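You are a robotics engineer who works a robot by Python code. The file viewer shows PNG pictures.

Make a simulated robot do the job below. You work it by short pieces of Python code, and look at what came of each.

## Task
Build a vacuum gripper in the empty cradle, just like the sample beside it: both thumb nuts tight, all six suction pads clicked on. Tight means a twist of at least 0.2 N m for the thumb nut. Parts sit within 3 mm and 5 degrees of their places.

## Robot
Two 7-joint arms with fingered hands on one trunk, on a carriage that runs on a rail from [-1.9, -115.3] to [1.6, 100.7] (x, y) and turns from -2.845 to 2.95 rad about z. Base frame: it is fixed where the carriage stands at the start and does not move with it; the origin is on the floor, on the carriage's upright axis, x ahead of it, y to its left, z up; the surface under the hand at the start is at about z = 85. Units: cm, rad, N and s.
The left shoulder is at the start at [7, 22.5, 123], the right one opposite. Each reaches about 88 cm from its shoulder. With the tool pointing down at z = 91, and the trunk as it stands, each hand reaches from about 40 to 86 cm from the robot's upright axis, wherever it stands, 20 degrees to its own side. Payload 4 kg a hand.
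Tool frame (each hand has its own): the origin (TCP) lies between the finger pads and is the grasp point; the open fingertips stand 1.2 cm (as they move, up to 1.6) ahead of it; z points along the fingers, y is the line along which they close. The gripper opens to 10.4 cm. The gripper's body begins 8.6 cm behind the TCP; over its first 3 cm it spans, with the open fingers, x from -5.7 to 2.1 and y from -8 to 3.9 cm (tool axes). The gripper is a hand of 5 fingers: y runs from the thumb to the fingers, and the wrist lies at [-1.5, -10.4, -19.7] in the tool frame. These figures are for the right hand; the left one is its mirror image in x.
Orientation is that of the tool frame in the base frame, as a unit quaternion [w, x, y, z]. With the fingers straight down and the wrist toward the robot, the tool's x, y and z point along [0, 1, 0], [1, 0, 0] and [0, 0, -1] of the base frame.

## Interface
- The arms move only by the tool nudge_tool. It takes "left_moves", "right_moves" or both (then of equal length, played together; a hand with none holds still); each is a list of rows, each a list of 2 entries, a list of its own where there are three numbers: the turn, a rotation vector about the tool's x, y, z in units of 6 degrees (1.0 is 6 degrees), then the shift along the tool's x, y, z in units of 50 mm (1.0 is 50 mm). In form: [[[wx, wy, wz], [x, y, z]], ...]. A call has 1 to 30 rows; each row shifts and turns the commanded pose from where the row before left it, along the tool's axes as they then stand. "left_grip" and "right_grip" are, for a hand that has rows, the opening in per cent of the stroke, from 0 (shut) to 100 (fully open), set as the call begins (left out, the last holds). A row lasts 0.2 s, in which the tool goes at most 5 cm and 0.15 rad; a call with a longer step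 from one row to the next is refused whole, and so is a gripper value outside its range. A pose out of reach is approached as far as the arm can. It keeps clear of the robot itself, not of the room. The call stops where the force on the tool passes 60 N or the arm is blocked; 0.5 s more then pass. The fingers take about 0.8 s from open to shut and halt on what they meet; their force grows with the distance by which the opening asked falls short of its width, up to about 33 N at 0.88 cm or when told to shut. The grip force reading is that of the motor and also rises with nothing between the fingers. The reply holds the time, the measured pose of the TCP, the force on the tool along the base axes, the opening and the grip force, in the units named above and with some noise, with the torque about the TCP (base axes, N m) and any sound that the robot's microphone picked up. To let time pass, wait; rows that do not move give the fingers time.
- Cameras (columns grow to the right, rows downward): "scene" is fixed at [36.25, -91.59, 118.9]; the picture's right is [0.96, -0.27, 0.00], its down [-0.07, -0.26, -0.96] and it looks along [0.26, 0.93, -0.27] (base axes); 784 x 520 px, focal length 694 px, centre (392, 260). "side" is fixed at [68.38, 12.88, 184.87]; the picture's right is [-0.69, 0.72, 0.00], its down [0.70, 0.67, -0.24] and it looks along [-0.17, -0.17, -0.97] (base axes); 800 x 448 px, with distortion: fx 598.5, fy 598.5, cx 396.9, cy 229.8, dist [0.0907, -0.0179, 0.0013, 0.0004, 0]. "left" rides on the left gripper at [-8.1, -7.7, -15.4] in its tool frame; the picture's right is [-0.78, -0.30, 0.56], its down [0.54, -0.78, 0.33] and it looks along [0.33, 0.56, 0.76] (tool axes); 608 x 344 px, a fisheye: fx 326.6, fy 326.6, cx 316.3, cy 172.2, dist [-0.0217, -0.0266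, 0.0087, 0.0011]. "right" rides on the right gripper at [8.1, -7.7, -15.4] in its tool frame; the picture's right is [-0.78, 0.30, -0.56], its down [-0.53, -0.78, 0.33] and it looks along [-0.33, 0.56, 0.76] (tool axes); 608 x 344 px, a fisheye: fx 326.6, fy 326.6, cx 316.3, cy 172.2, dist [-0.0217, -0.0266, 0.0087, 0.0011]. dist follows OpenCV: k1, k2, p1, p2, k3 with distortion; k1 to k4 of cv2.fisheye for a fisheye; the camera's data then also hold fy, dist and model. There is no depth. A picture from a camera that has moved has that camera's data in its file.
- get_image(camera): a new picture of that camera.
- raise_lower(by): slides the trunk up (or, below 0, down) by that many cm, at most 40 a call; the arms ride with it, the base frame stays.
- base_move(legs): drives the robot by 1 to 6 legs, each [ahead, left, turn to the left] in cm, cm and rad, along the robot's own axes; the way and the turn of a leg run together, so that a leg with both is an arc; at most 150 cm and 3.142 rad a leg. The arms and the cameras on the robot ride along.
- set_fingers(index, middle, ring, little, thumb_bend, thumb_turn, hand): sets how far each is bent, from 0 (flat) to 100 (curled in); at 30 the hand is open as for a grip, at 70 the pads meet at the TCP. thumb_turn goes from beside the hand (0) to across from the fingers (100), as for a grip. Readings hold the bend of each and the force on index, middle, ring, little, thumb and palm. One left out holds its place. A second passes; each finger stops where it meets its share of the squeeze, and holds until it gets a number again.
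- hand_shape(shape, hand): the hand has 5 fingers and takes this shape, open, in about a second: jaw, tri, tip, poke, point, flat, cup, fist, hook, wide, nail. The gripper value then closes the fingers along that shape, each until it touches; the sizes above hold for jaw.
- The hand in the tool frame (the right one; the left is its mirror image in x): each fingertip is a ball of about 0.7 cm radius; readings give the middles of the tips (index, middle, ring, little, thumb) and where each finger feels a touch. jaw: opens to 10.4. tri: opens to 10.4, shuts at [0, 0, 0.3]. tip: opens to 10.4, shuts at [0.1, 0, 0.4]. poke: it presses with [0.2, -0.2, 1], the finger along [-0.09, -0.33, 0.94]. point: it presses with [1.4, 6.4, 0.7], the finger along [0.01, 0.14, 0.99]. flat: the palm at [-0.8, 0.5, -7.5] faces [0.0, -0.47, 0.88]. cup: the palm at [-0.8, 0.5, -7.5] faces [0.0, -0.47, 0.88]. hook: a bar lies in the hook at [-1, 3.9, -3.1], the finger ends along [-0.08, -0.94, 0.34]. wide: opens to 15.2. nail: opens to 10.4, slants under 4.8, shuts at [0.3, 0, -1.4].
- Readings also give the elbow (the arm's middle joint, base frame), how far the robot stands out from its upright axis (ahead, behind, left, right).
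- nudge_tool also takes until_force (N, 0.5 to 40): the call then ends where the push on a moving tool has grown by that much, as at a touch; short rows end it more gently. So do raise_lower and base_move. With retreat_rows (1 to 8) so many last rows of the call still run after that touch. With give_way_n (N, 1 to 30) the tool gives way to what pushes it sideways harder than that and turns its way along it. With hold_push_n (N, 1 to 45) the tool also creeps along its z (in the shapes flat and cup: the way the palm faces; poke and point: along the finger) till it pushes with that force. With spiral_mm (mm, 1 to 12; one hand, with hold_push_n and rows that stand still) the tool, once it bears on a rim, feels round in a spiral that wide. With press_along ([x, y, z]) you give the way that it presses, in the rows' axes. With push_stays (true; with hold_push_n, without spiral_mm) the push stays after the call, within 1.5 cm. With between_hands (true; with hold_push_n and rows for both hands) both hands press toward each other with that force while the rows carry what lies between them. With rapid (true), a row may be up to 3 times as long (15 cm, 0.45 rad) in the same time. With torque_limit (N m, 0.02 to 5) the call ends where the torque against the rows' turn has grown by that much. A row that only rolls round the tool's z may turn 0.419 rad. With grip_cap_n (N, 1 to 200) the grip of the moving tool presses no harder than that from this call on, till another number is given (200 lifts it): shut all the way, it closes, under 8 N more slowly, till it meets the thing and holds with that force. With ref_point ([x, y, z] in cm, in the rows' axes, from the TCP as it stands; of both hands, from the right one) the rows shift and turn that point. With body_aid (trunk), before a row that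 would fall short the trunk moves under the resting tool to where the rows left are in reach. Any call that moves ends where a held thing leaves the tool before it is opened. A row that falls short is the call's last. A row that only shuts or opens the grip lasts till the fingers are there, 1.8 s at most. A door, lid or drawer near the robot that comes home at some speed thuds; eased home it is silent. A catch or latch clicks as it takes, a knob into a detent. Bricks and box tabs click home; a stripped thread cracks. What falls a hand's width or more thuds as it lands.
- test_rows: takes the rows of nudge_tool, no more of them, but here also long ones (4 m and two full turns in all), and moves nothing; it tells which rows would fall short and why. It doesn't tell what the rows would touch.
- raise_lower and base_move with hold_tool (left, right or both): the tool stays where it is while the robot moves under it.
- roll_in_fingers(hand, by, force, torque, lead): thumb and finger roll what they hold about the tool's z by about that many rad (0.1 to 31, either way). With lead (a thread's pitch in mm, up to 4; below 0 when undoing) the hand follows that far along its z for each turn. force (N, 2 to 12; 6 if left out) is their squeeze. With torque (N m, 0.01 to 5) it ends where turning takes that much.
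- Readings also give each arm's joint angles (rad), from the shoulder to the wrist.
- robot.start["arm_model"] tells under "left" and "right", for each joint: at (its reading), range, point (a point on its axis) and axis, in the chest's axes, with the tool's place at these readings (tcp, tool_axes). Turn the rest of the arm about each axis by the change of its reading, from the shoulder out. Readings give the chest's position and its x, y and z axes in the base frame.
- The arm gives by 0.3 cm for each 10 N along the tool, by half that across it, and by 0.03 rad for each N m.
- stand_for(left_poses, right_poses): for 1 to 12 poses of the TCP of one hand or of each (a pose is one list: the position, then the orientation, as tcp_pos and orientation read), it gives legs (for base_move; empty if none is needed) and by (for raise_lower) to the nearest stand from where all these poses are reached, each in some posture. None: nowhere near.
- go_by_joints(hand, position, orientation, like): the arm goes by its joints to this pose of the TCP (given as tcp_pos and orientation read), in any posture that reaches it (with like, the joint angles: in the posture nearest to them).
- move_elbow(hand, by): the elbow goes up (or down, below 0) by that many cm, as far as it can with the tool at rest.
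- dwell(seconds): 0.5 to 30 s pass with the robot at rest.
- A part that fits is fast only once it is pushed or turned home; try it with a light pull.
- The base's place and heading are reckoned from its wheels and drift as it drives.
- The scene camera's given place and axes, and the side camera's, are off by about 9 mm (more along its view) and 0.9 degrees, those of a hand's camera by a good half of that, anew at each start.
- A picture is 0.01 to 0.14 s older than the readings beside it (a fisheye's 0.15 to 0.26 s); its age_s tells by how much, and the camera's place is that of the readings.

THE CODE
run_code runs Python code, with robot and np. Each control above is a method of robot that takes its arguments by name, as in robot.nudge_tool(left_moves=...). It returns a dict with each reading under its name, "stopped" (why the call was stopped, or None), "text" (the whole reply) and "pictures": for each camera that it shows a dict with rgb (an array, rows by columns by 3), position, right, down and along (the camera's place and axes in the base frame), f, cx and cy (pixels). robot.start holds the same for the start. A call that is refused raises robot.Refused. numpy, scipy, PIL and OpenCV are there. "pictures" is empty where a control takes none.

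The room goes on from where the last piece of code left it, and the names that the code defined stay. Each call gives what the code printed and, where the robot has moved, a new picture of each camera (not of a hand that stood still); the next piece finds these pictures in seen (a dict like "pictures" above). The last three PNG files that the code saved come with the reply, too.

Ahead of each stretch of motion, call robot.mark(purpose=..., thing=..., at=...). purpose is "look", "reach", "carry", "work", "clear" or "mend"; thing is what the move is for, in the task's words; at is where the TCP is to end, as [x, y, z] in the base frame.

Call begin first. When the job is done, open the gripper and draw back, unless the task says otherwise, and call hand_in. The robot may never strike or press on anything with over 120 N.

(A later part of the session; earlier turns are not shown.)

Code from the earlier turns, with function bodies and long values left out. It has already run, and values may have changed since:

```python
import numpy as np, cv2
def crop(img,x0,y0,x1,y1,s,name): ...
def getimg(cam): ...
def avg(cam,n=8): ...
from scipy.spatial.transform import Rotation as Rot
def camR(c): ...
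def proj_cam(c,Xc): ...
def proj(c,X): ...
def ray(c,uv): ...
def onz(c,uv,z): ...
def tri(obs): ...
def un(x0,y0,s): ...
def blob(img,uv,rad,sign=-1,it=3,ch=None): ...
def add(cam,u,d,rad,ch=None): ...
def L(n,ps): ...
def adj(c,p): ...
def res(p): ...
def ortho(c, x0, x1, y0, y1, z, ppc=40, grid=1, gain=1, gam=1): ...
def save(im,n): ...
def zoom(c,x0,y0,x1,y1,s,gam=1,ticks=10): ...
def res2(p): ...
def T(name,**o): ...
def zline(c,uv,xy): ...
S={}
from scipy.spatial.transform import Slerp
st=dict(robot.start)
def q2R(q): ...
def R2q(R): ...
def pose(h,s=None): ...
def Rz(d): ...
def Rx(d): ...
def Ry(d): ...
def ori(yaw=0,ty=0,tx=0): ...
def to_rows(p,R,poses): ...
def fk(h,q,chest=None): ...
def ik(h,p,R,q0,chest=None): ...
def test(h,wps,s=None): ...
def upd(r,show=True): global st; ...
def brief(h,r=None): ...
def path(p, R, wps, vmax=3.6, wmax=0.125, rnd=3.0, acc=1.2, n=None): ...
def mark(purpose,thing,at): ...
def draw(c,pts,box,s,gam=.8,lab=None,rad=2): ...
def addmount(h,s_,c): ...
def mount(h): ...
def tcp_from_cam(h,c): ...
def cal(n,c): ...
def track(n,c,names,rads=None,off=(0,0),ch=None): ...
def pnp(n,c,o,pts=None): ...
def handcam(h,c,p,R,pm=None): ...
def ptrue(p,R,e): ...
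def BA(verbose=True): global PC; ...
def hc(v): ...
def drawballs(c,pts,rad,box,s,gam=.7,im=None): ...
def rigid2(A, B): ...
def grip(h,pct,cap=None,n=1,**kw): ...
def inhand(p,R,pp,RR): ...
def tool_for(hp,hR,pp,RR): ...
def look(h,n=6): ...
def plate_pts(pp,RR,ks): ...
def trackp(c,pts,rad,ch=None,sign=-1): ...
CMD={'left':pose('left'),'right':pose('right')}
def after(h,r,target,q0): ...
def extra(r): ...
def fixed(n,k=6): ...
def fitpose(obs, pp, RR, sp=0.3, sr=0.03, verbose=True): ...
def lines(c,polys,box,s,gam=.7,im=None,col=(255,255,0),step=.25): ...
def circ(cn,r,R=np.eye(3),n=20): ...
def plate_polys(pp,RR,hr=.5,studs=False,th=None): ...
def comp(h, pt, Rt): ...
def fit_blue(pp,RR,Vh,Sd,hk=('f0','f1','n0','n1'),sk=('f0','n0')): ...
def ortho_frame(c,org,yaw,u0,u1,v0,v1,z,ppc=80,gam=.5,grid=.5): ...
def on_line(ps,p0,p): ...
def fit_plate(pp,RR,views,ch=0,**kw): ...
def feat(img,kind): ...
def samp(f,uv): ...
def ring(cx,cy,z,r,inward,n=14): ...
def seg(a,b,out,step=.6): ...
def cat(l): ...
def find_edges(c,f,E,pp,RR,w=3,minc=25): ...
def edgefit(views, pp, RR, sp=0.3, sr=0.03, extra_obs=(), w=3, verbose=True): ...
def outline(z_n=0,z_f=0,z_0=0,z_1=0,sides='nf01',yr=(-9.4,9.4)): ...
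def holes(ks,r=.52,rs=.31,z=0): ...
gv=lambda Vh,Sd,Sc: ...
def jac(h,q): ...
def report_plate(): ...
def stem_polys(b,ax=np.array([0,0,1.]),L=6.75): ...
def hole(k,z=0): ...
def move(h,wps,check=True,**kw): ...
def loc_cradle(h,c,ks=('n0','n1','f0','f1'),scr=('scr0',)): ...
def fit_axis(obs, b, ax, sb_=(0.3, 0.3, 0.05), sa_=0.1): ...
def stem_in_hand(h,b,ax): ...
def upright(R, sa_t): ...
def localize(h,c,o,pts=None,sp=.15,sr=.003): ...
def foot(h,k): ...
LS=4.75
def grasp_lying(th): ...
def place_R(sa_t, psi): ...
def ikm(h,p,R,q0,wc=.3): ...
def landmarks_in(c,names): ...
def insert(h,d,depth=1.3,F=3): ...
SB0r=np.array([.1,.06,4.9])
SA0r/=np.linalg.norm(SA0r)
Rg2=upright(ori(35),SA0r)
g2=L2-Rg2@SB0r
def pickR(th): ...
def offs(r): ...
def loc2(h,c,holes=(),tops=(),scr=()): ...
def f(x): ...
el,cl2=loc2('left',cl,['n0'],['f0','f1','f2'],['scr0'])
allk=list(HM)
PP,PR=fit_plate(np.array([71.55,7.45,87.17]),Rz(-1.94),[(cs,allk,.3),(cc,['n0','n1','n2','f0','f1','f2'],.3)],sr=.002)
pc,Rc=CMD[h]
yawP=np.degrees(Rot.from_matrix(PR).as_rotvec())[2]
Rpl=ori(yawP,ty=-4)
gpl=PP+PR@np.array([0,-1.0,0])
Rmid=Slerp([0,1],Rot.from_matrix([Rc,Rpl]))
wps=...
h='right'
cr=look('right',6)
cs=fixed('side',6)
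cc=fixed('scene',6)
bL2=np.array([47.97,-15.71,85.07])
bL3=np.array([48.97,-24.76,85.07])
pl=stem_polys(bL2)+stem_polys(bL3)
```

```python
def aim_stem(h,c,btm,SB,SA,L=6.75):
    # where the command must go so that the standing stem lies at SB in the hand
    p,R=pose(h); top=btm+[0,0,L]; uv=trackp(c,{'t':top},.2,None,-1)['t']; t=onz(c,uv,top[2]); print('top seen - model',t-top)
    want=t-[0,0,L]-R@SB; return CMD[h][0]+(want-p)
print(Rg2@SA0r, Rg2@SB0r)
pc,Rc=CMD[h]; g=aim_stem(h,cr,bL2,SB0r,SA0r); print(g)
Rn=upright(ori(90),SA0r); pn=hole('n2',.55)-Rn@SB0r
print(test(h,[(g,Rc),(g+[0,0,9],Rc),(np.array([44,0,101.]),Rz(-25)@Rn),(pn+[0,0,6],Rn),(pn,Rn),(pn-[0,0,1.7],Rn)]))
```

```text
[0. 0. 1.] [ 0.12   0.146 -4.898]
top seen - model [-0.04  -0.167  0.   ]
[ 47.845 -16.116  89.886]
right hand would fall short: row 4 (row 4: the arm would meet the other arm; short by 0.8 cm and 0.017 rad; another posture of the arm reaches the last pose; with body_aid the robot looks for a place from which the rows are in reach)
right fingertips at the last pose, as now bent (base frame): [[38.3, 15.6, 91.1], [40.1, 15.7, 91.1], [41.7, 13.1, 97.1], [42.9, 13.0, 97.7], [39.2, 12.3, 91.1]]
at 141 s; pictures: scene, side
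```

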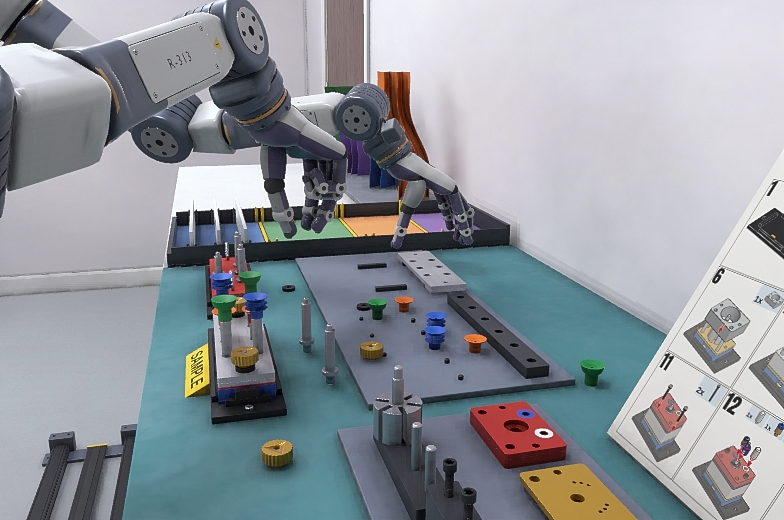

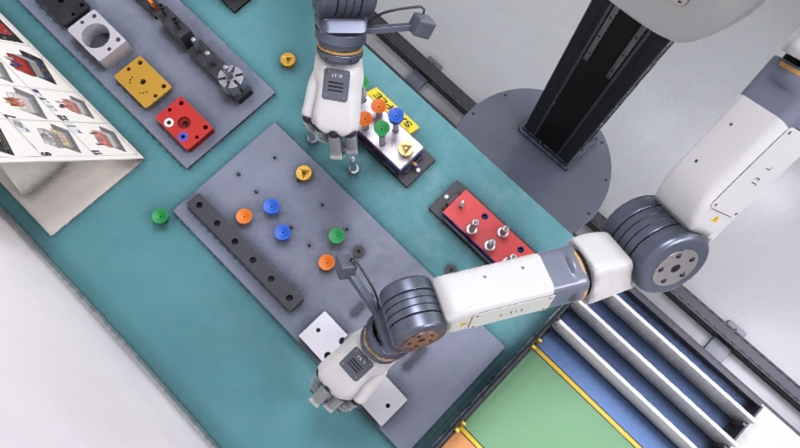

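```python
mark('clear','left elbow, room for the long stems',CMD['left'][0])
r=upd(robot.move_elbow(hand='left',by=13)); brief('left'); print(r['left_elbow']); extra(r)
print(test(h,[(g,Rc),(g+[0,0,9],Rc),(np.array([44,0,101.]),Rz(-25)@Rn),(pn+[0,0,6],Rn),(pn,Rn),(pn-[0,0,1.7],Rn)]))
print(pose('right')[0])
mark('reach','long stem',g)
r=move(h,[(g,Rc)],vmax=2.6,acc=.8,hold=2)
cr=look(h,4); p,R=pose(h); tips=[p+R@np.array(t) for t in st['right_fingertips']]
im=lines(cr,stem_polys(p+R@SB0r),(220,150,380,300),6); save(drawballs(cr,[tips[0],tips[1],tips[4]],.7,(220,150,380,300),6,im=im),'a.png')
```

```text
left t 143.3 stop: None pos [71.59  6.33 91.81] rot(vs down,deg) [-3.891  0.    -2.026] F [0.2, 0.2, -0.6] T [0.03, 0.01, 0.01] w 10.08 gf 0.1
   tips [[-0.65, 5.91, 0.13], [1.11, 5.86, 0.44], [2.81, 5.94, 0.07], [4.29, 5.69, -1.92], [0.09, -5.95, 0.16]] ff [0.0, 0.0, 0.0, 0.0, 0.1, 0.1] q [1.323, 0.291, -1.737, 1.07, 0.908, -0.803, 1.107] chest z 129.98
[38.94, 30.5, 121.91]
every row is in reach
right fingertips at the last pose, as now bent (base frame): [[38.3, 15.6, 91.1], [40.1, 15.7, 91.2], [41.7, 13.1, 97.1], [42.9, 13.0, 97.7], [39.2, 12.3, 91.2]]
[ 47.81 -15.74 100.67]
right t 145.4 stop: None pos [ 47.77 -16.12  89.95] rot(vs down,deg) [-0.411 -1.563 34.972] F [0.0, 0.0, -0.3] T [-0.02, 0.0, -0.05] w 1.72 gf 0.1
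   tips [[0.91, 1.64, 0.35], [-0.92, 1.7, 0.38], [-2.51, -0.65, -5.52], [-3.68, -0.86, -6.18], [-0.02, -1.69, 0.3]] ff [0.1, 0.1, 0.0, 0.0, 0.1, 0.0] q [0.504, 0.89, -0.944, 2.019, 0.658, -0.941, 0.391] chest z 129.98
   err [-0.075 -0.004  0.064] [-0.275 -0.088 -0.03 ]
   > left_mean force: [-0.05, -0.01, 0.48]
   > right_mean force: [0.01, 0.04, -0.24]
at 145 s; pictures: scene, right, side, a.png
```

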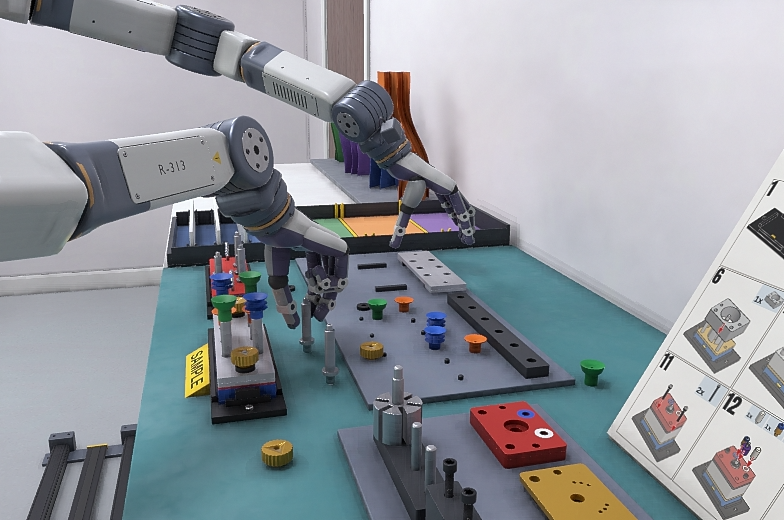

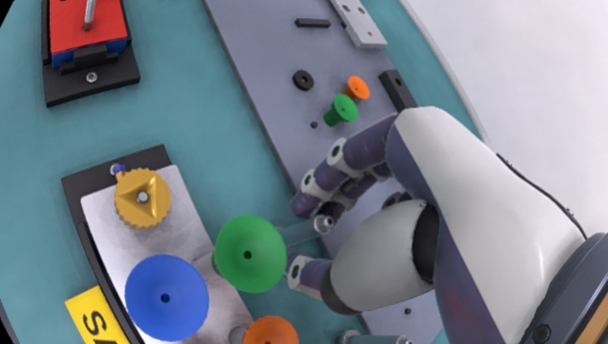

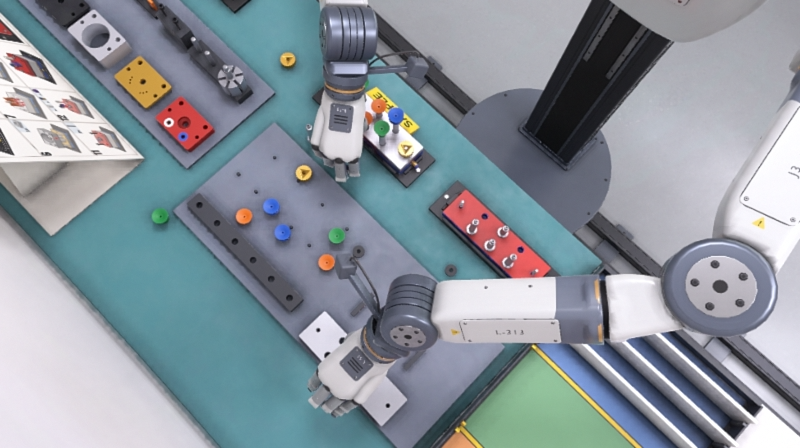

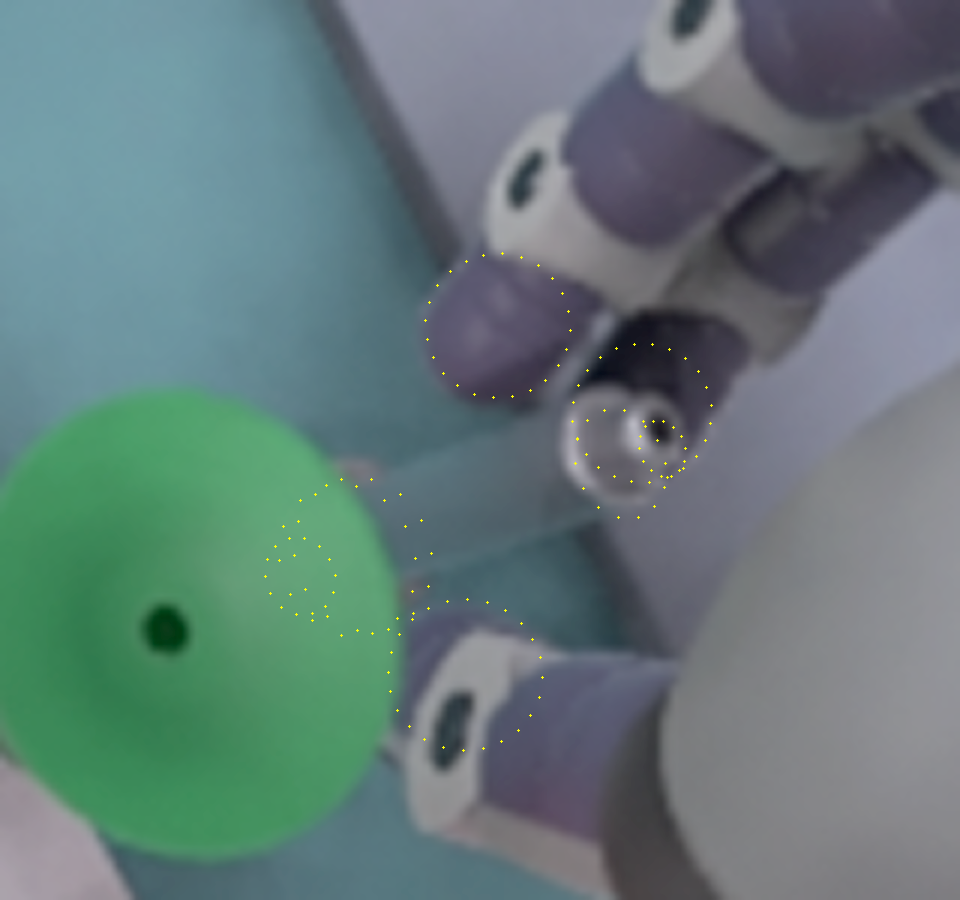

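```python
r=grip(h,0,cap=6); print(r.get('right_touch'))
pc,Rc=CMD[h]
if r['right_width']>.1 or r['right_finger forces'][4]>2:
    mark('carry','long stem',pn)
    r=move(h,[(pc+[0,.5,9.5],Rc),(np.array([43.5,2,100.5]),Rz(-22)@Rn),(pn+[0,0,6.8],Rn),(pn,Rn)],hold=2); print(r.get('right_touch'))
    cr=look(h,5); cs=fixed('side',4); cc=fixed('scene',4)
    er,cr2=loc2(h,cr,['n0'],['f0','n1'],['scr0'])
    pt,Rt=ptrue(*pose(h),er); pl=stem_polys(pt+Rt@SB0r,Rt@SA0r)+[circ(hole('n2'),.5,np.eye(3),14),circ(hole('n0'),.5,np.eye(3),14)]
    save(lines(cr2,pl,(220,170,370,320),7),'a.png')
    us=proj(cs,hole('n2',2))[0].astype(int); uc=proj(cc,hole('n2',3))[0].astype(int)
    a=lines(cs,pl,(us[0]-30,us[1]-30,us[0]+30,us[1]+30),12); b_=lines(cc,pl,(uc[0]-30,uc[1]-30,uc[0]+30,uc[1]+30),12); save(np.hstack([a,b_]),'b.png')
```

```text
right t 146.8 stop: None pos [ 47.76 -16.13  89.95] rot(vs down,deg) [-0.494 -1.646 34.971] F [0.3, -0.1, -0.7] T [0.0, -0.01, 0.04] w 0.3 gf 4.3
   tips [[0.85, 0.77, 0.41], [-0.77, 0.96, 0.42], [-2.42, -0.76, -6.03], [-3.61, -0.81, -6.58], [0.06, -0.87, 0.26]] ff [2.6, 2.6, 0.0, 0.0, 3.9, 0.0] q [0.503, 0.89, -0.944, 2.021, 0.658, -0.941, 0.391] chest z 129.98
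[[0.56, 0.51, 0.42], [-0.41, 0.56, 0.33], None, None, [0.09, -0.31, 0.25]]
right t 150.5 stop: None pos [39.03 14.14 93.06] rot(vs down,deg) [ 0.27  -1.35  89.996] F [0.2, -0.4, -1.0] T [0.0, -0.02, -0.02] w 0.15 gf 5.9
   tips [[0.85, 0.77, 0.41], [-0.85, 0.76, 0.38], [-2.48, -0.33, -6.5], [-3.72, -0.6, -7.02], [0.06, -0.87, 0.26]] ff [3.2, 2.8, 0.1, 0.1, 5.0, 0.0] q [0.833, 0.197, -1.283, 1.74, 0.998, -1.115, -0.232] chest z 129.85
   err [-0.152  0.159 -0.108] [-0.401 -0.115 -0.003]
   > left_mean force: [0.1, 0.28, -0.44]
   > right_mean force: [0.0, 0.19, -0.48]
[[0.52, 0.58, 0.41], [-0.48, 0.65, 0.47], None, None, [0.07, -0.36, 0.25]]
code3:48: RuntimeWarning: invalid value encountered in divide
  uv=uv+np.array([(w*gx).sum(),(w*gy).sum()])/w.sum()
Traceback (most recent call last):
  File "code90", line 7, in <module>
    er,cr2=loc2(h,cr,['n0'],['f0','n1'],['scr0'])
           ~~~~^^^^^^^^^^^^^^^^^^^^^^^^^^^^^^^^^^
  File "code79", line 6, in loc2
    e=localize(h,c,o,pts); return e,handcam(h,c,*ptrue(*pose(h),e))
  File "code43", line 5, in localize
    s=least_squares(f,np.zeros(6),loss='soft_l1'); print('loc e',s.x[:3],np.degrees(s.x[3:]),'res',np.round(np.abs(s.fun[:-6]).reshape(-1,2).max(1)*.25,1)); return s.x
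ValueError: Residuals are not finite in the initial point.
at 151 s; pictures: scene, right, side
```

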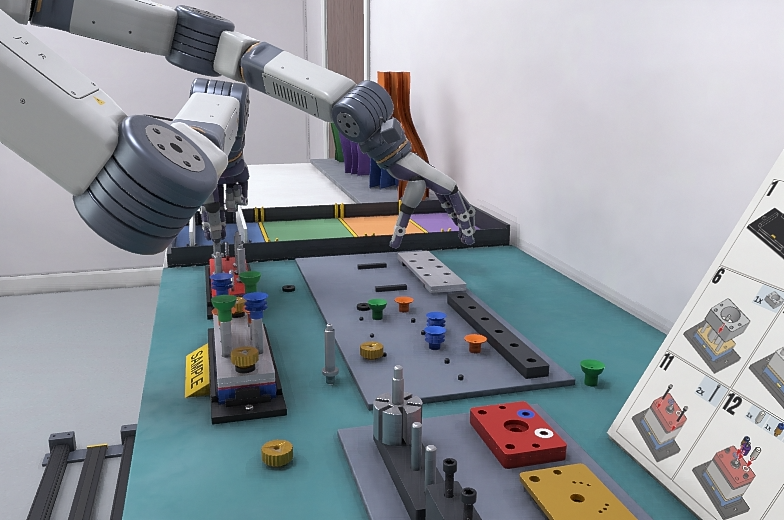

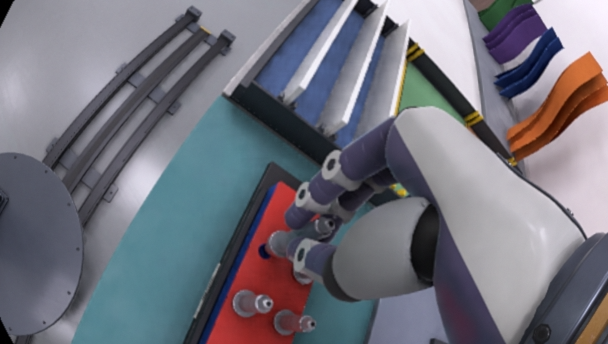

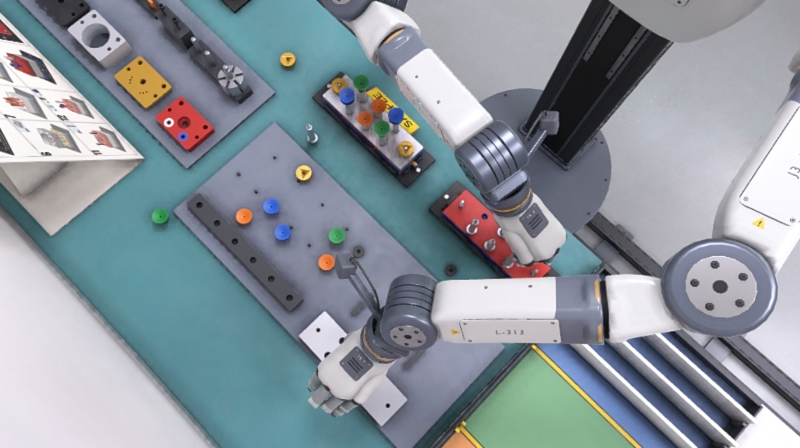

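```python
er,cr2=loc2(h,cr,[],['f1','n1'],[])
pt,Rt=ptrue(*pose(h),er); pl=stem_polys(pt+Rt@SB0r,Rt@SA0r)+[circ(hole('n2'),.5,np.eye(3),14)]+stem_polys(hole('n1',-1.15),L=LS)[2:]+stem_polys(hole('f1',-1.15),L=LS)[2:]
save(lines(cr2,pl,(220,200,350,344),8),'a.png'); save(zoom(cr2,240,200,350,290,11,.8),'c.png')
uc=proj(cc,hole('n2',3))[0].astype(int)
b_=lines(cc,pl,(uc[0]-30,uc[1]-30,uc[0]+30,uc[1]+30),12); save(b_,'b.png'); print(pt+Rt@SB0r-hole('n2'))
```

```text
loc e [-0.209  0.045  0.085] [-0.006 -0.058  0.159] res [3.5 2.1]
[-0.346  0.169  0.526]
at 151 s; pictures: a.png, c.png, b.png
```

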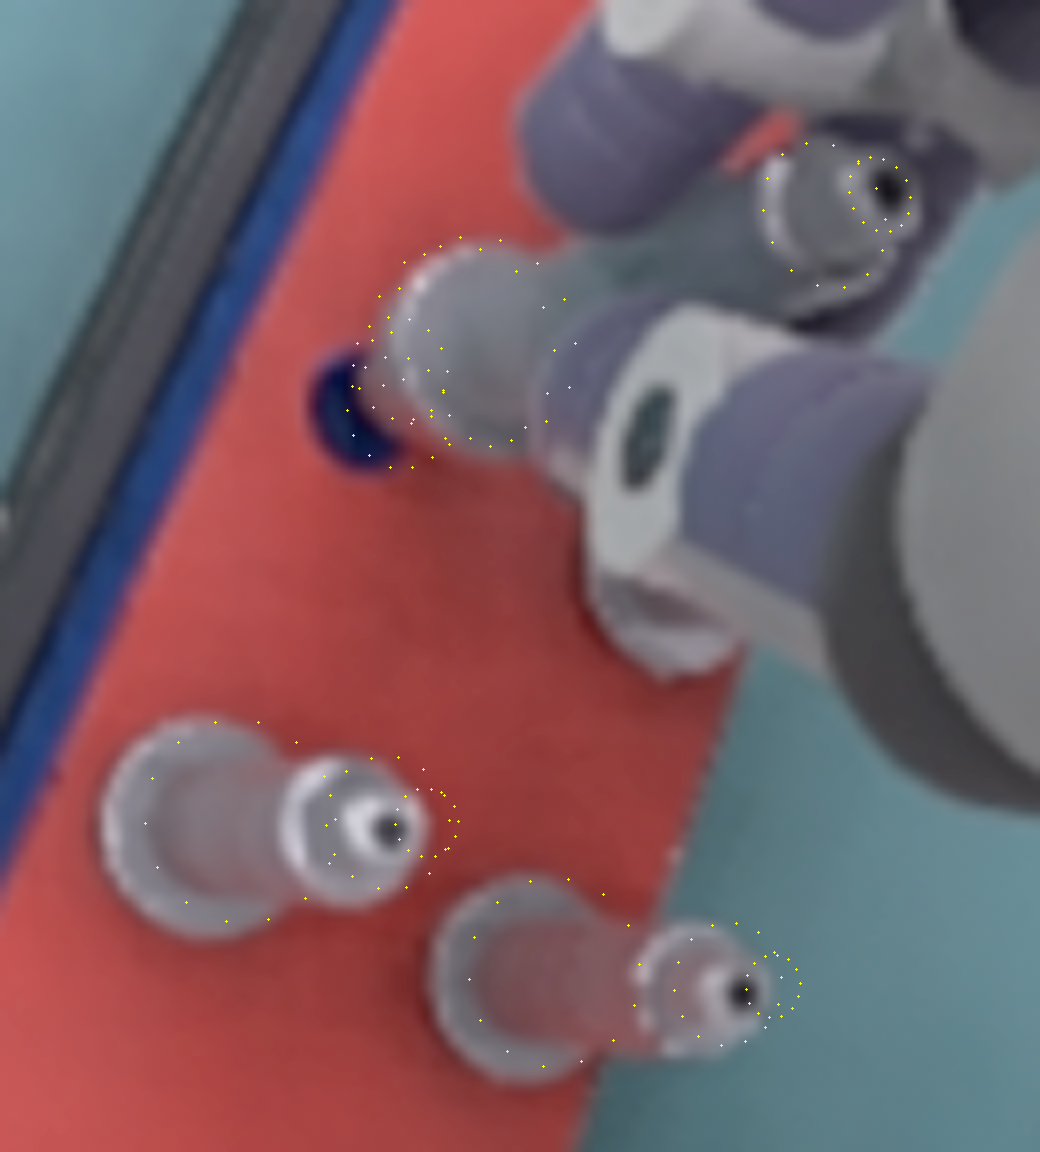

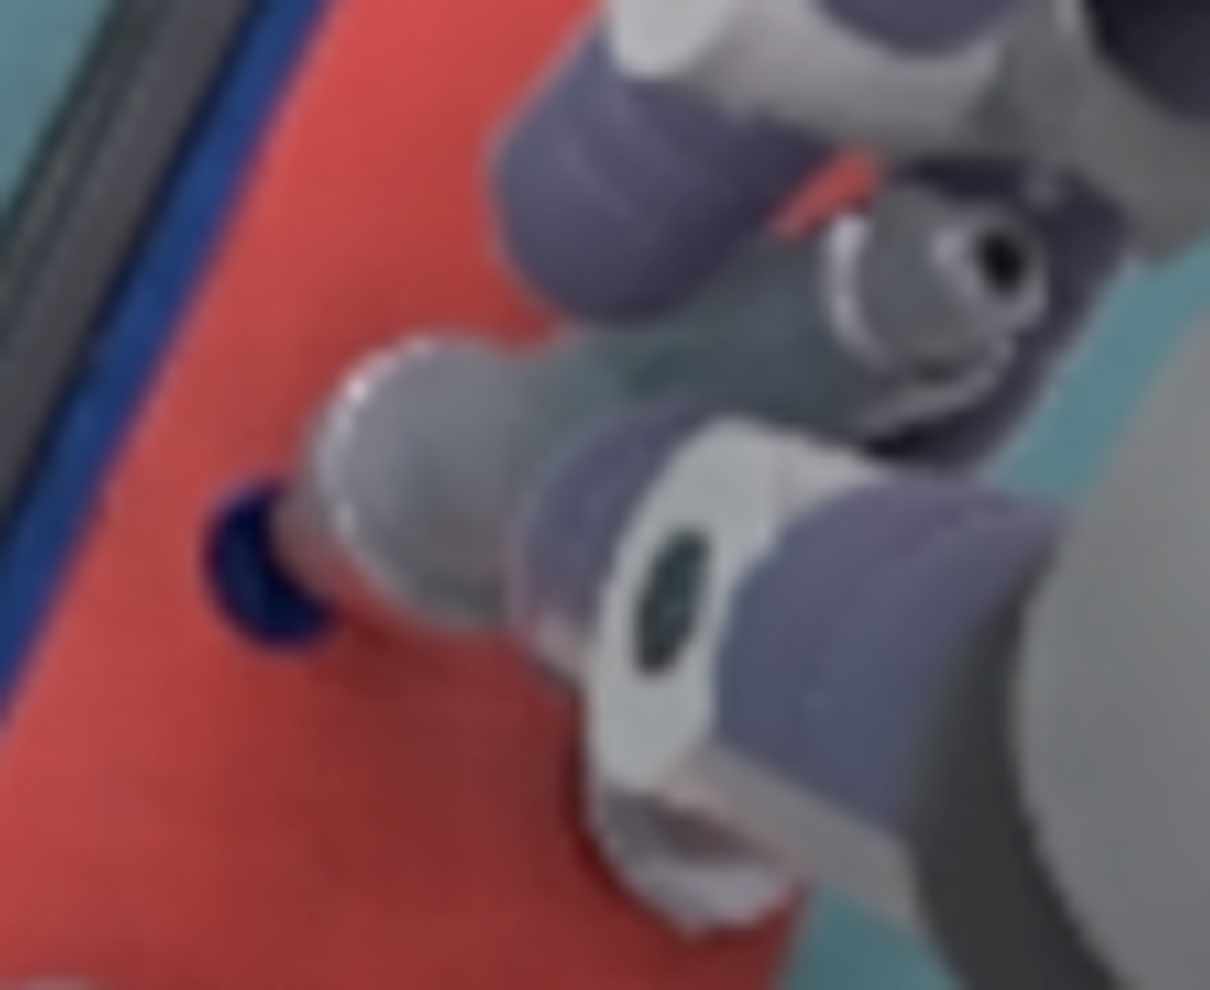

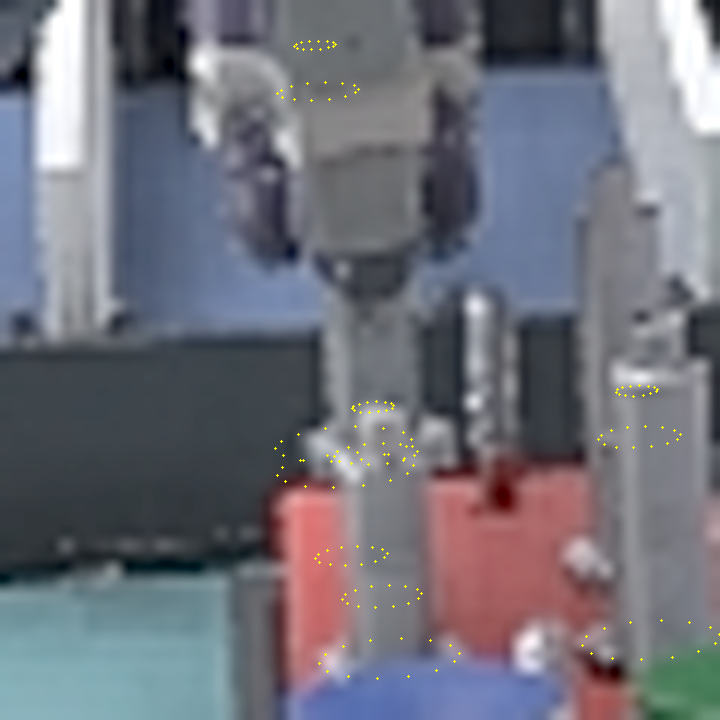

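```python
U=un(220,200,8)
pts={'n1':hole('n1',3.58),'f1':hole('f1',3.58),'h':hole('n2',-.02),'cn1':hole('n1',.25),'cf1':hole('f1',.25)}
o={'n1':blob(cr['rgb'],U(388,830),3.5),'f1':blob(cr['rgb'],U(741,992),3.5),'h':U(364,411),'cn1':U(207,826),'cf1':U(527,978)}
er=localize(h,cr,o,pts); pt,Rt=ptrue(*pose(h),er); cr2=handcam(h,cr,pt,Rt)
b0=pt+Rt@SB0r; a0=Rt@SA0r
obs=[(cr2,6.75,blob(cr['rgb'],U(887,190),3.5),.3),(cr2,1.4,U(487,349),.5)]
b,ax=fit_axis(obs,b0,a0,sb_=(.1,.1,.1),sa_=.03); d=b-hole('n2'); print(d,b0-hole('n2'))
pl=stem_polys(b,ax)+[circ(hole('n2'),.5,np.eye(3),14)]+stem_polys(hole('n1',-1.15),L=LS)[2:]+stem_polys(hole('f1',-1.15),L=LS)[2:]
save(lines(cr2,pl,(220,200,350,344),8),'a.png'); save(lines(cc,pl,(uc[0]-30,uc[1]-30,uc[0]+30,uc[1]+30),12),'b.png')
```

```text
loc e [ 0.086  0.222 -0.01 ] [-0.051  0.001 -0.134] res [0.2 0.2 0.5 0.2 0.4]
stem bottom [39.155 14.45  88.166] lean x,y (deg) [-0.254  1.727] res [-0.   0.1 -0.1 -0.5]
[0.025 0.286 0.446] [-0.056  0.343  0.431]
at 151 s; pictures: a.png, b.png
```

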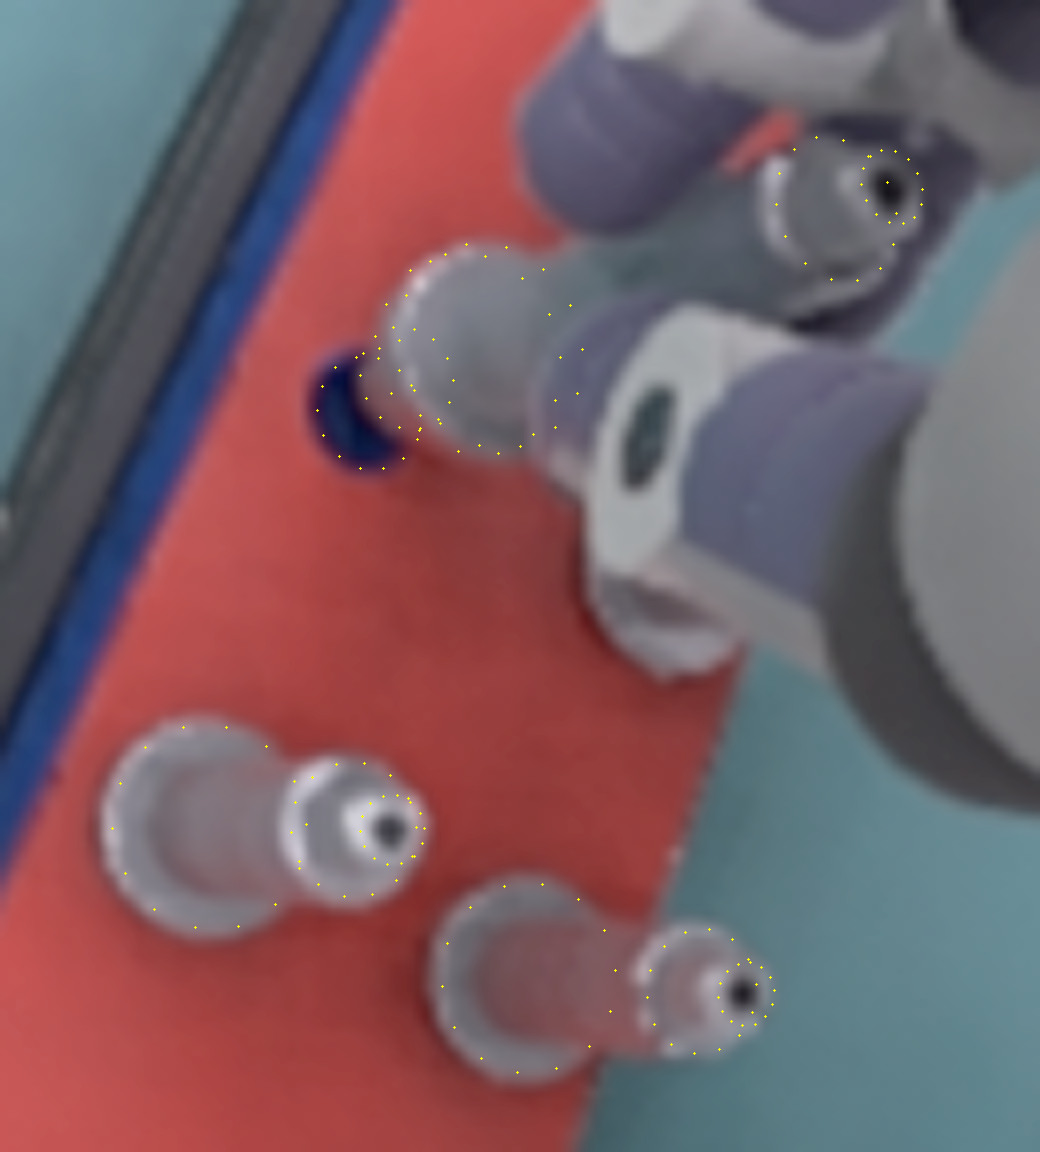

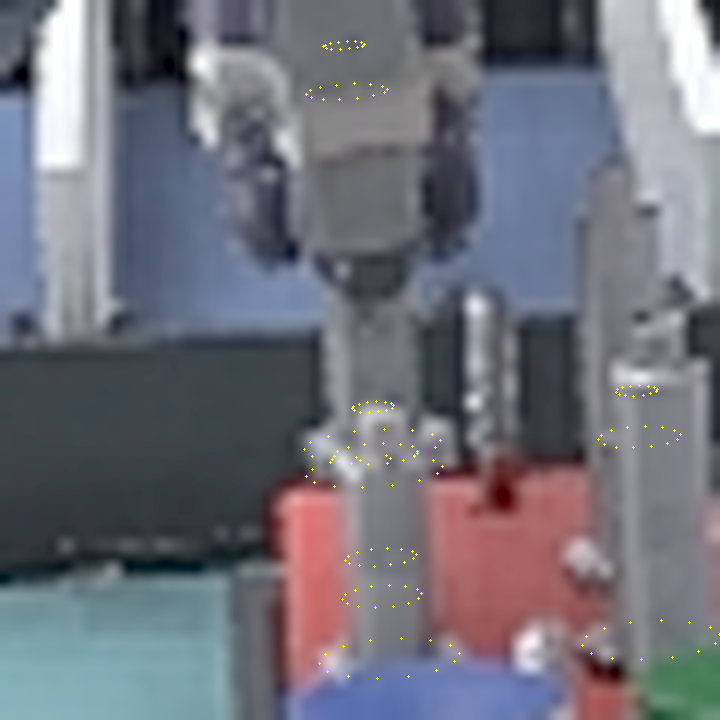

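```python
r=insert(h,d+[.01,-.015,0],depth=1.3,F=3.5)
cr=look(h,3); cr2=handcam(h,cr,*ptrue(*pose(h),er))
pl=stem_polys(hole('n2',-1.15))+stem_polys(hole('n1',-1.15),L=LS)[2:]
save(lines(cr2,pl,(220,200,350,344),7),'a.png')
```

```text
right t 153.1 stop: None pos [39.28 13.81 91.37] rot(vs down,deg) [ 0.27  -1.35  89.996] F [-0.1, 0.6, 0.7] T [-0.01, 0.0, -0.02] w 0.13 gf 6.5
   tips [[0.85, 0.77, 0.41], [-0.85, 0.76, 0.38], [-2.48, -0.33, -6.5], [-3.72, -0.6, -7.02], [0.07, -0.84, 0.22]] ff [3.4, 3.1, 0.0, 0.0, 4.8, 0.1] q [0.808, 0.209, -1.293, 1.719, 0.99, -1.082, -0.262] chest z 129.85
   err [ 0.133  0.101 -0.052] [-0.401 -0.115 -0.003]
foot depth by command -1.2999999999999972
at 153 s; pictures: scene, right, side, a.png
```

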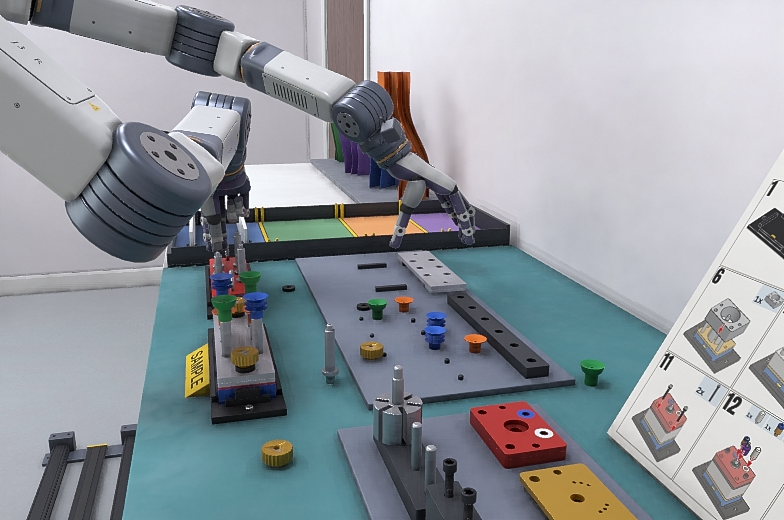

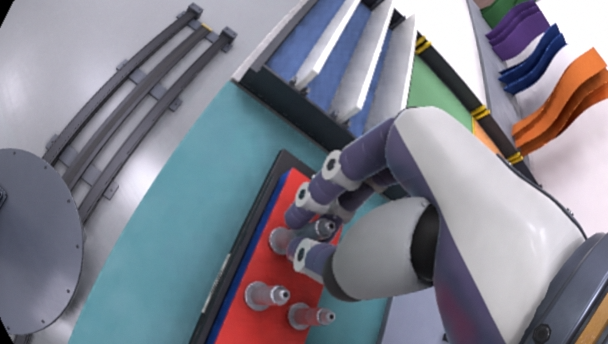

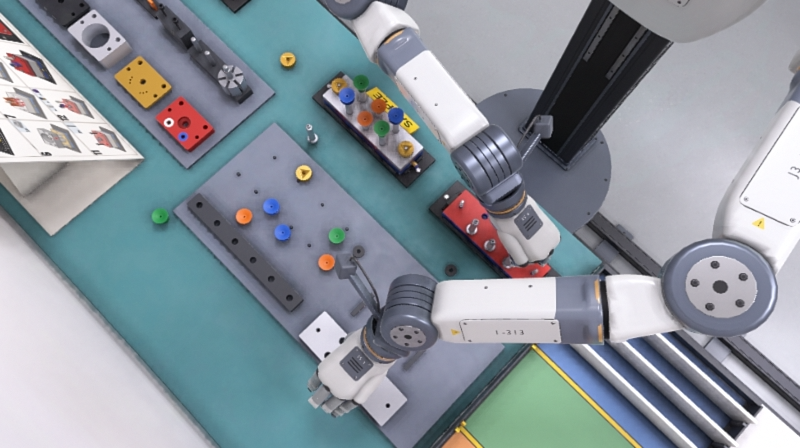

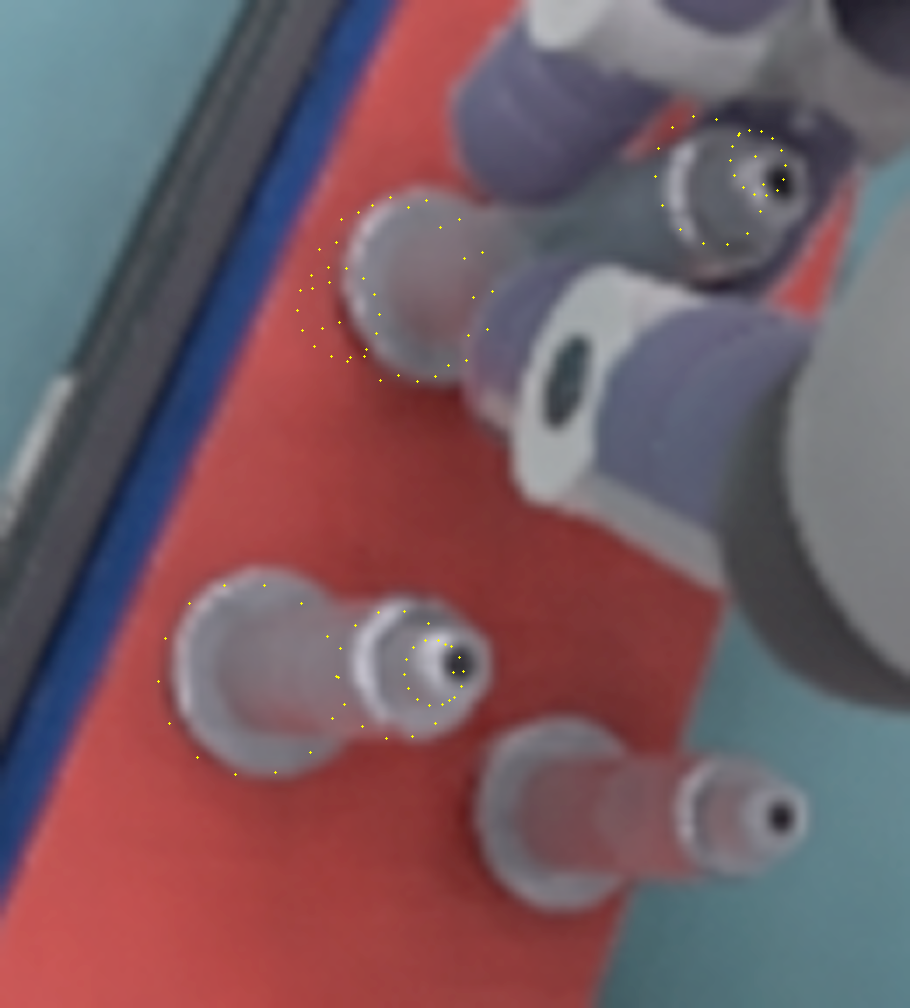

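```python
pc,Rc=CMD[h]
mark('clear','long stem',pc+[0,0,5])
r=grip(h,19)
g3=bL3-Rg2@SB0r
mark('reach','long stem',g3)
r=move(h,[(pc+[0,0,6],Rc),(np.array([45,-4,99.5]),Rz(-30)@Rc),(g3+[0,0,8.5],Rg2),(g3+[0,0,3.7],Rg2)],hold=2)
cr=look(h,4); p,R=pose(h); tips=[p+R@np.array(t) for t in st['right_fingertips']]
im=lines(cr,stem_polys(bL3),(220,170,380,320),6); save(drawballs(cr,[tips[0],tips[1],tips[4]],.7,(220,170,380,320),6,im=im),'a.png')
```

```text
right t 154.1 stop: None pos [39.28 13.81 91.37] rot(vs down,deg) [ 0.27  -1.35  89.996] F [-0.9, -0.2, 0.8] T [0.01, 0.01, -0.01] w 2.07 gf 0.0
   tips [[0.96, 1.74, 0.44], [-0.94, 1.7, 0.38], [-2.43, -0.68, -5.57], [-3.67, -0.77, -6.32], [0.03, -1.75, 0.34]] ff [0.0, 0.1, 0.0, 0.0, 0.0, 0.0] q [0.81, 0.209, -1.293, 1.719, 0.99, -1.082, -0.26] chest z 129.85
right t 158.2 stop: None pos [ 48.72 -24.72  93.84] rot(vs down,deg) [-0.329 -1.482 34.817] F [0.0, -0.4, -0.8] T [-0.02, -0.01, 0.0] w 2.07 gf 0.1
   tips [[0.78, 1.7, 0.42], [-0.94, 1.7, 0.38], [-2.43, -0.68, -5.57], [-3.55, -0.65, -6.26], [0.03, -1.75, 0.34]] ff [0.0, 0.0, 0.0, 0.0, 0.0, 0.0] q [0.522, 1.126, -0.859, 2.016, 0.963, -0.834, 0.201] chest z 130.03
   err [-0.13   0.186  0.172] [-0.22   0.013 -0.184]
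   > left_mean force: [-0.34, 0.11, 0.23]
   > right_mean force: [0.29, 0.12, -0.08]
at 158 s; pictures: scene, right, side, a.png
```

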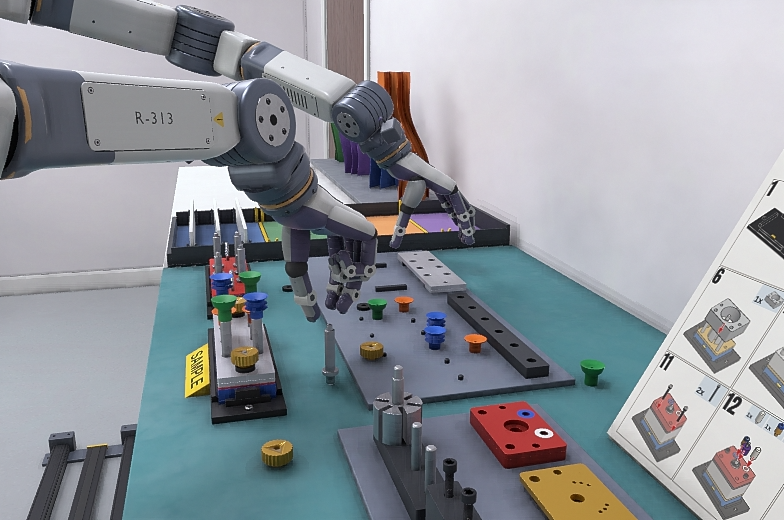

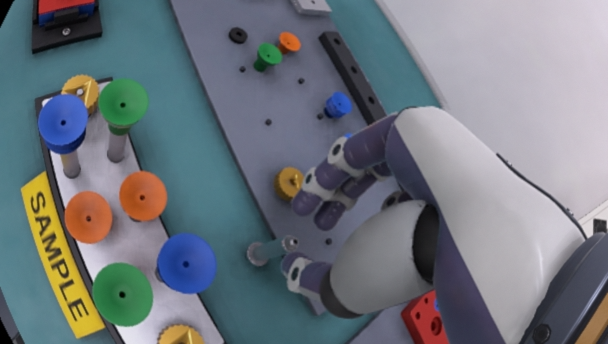

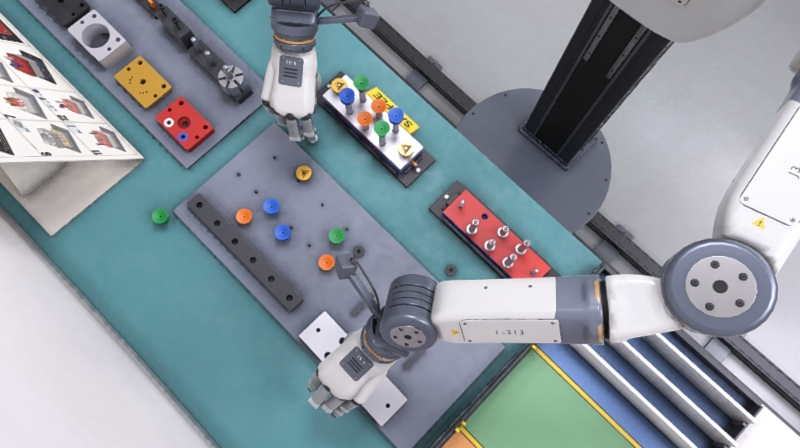

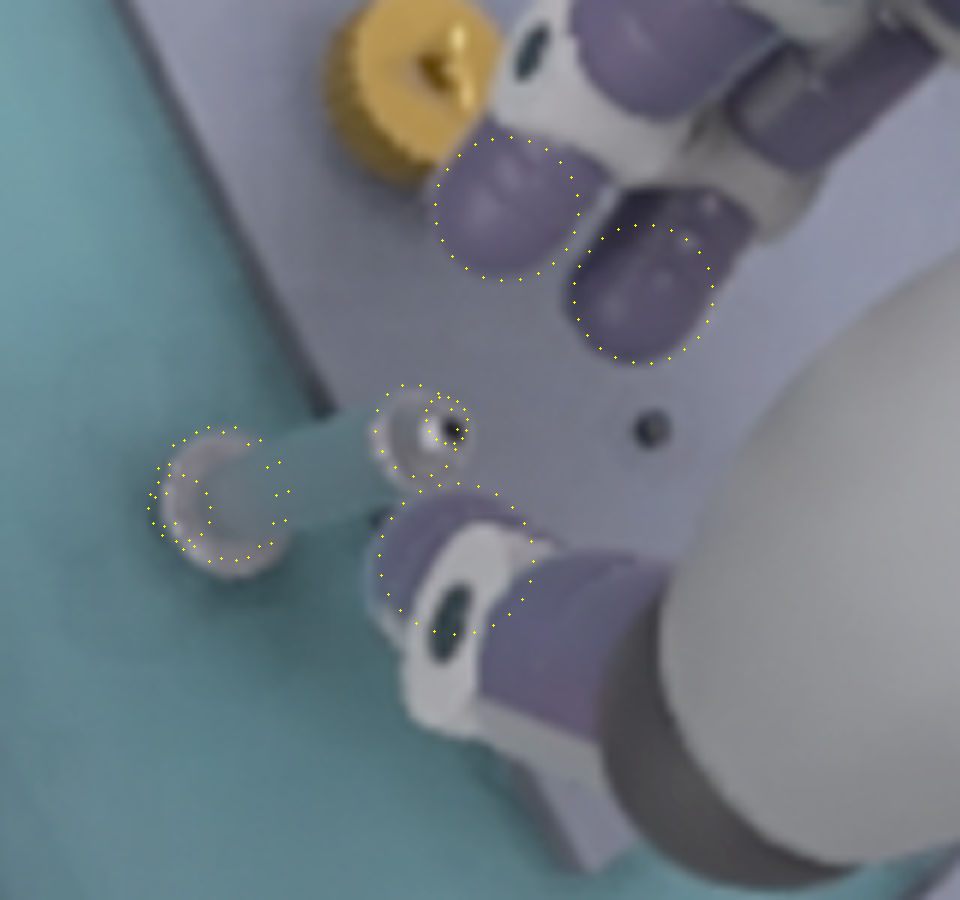

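```python
p,R=pose(h); t=onz(cr,blob(cr['rgb'],un(220,170,6)(452,429),3),91.82); print(t-bL3)
g=CMD[h][0]+(t-[0,0,6.75]-R@SB0r-p); print(g-g3); g=g3+(g-g3)*[.65,.65,.3]
r=move(h,[(g,Rg2)],vmax=1.6,acc=.7,hold=0)
r=grip(h,0,cap=6); print(r.get('right_touch'))
pc,Rc=CMD[h]
Rn=upright(ori(75),SA0r); pn=hole('n0',.6)-Rn@SB0r+[0,-.2,0]
if r['right_finger forces'][4]>2:
    mark('carry','long stem',pn)
    r=move(h,[(pc+[0,1,10.],Rc),(np.array([46.5,-6,100.5]),Rz(-15)@Rn),(pn+[0,-.3,6.3],Rn),(pn,Rn)],hold=2); print(r.get('right_touch'))
    cr=look(h,5); cs=fixed('side',4); cc=fixed('scene',4)
    p,R=pose(h); pl=stem_polys(p+R@SB0r,R@SA0r)+[circ(hole('n0'),.5,np.eye(3),14)]+stem_polys(hole('n1',-1.15),L=LS)[2:]+stem_polys(hole('n2',-1.15))[2:]
    save(lines(cr,pl,(210,130,360,344),6),'a.png')
```

```text
[ 0.014 -0.124  6.75 ]
[ 0.144 -0.291 -0.172]
right t 159.6 stop: None pos [ 48.93 -25.1   90.  ] rot(vs down,deg) [-0.329 -1.481 34.972] F [0.0, -0.8, 0.2] T [-0.01, 0.0, 0.01] w 2.07 gf 0.1
   tips [[0.78, 1.7, 0.42], [-0.94, 1.7, 0.38], [-2.43, -0.68, -5.57], [-3.55, -0.65, -6.26], [0.03, -1.75, 0.34]] ff [0.1, 0.1, 0.0, 0.0, 0.0, 0.1] q [0.475, 1.087, -0.885, 1.939, 0.918, -0.759, 0.171] chest z 130.03
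   err [-0.014 -0.004  0.084] [-0.222  0.013 -0.029]
right t 161.2 stop: None pos [ 48.92 -25.11  90.  ] rot(vs down,deg) [-0.329 -1.481 34.972] F [0.1, -0.1, 0.0] T [-0.02, 0.0, 0.02] w 0.35 gf 5.8
   tips [[0.91, 0.53, 0.36], [-0.87, 0.76, 0.36], [-2.5, -0.74, -5.97], [-3.64, -0.73, -6.58], [0.04, -1.02, 0.32]] ff [2.0, 2.7, 0.1, 0.1, 4.2, 0.1] q [0.473, 1.087, -0.885, 1.941, 0.918, -0.759, 0.171] chest z 130.03
[[0.43, 0.25, 0.41], [-0.5, 0.53, 0.41], None, None, [-0.12, -0.54, 0.29]]
right t 165.1 stop: None pos [38.92  5.71 93.01] rot(vs down,deg) [-0.087 -1.482 75.049] F [0.0, 0.5, 0.5] T [0.01, -0.02, -0.02] w 0.18 gf 6.0
   tips [[0.91, 0.53, 0.36], [-0.87, 0.76, 0.36], [-2.47, -0.48, -6.49], [-3.69, -0.47, -7.11], [0.04, -1.02, 0.32]] ff [2.7, 4.1, 0.0, 0.1, 5.0, 0.1] q [0.723, 0.442, -1.216, 1.997, 0.815, -1.124, 0.023] chest z 130.09
   err [-0.042 -0.066 -0.208] [-0.461 -0.219  0.047]
   > left_mean force: [-0.36, 0.07, -0.21]
   > right_mean force: [0.43, 0.15, -0.6]
[[0.34, 0.3, 0.38], [-0.46, 0.51, 0.43], None, None, [-0.08, -0.35, 0.3]]
at 165 s; pictures: scene, right, side, a.png
```

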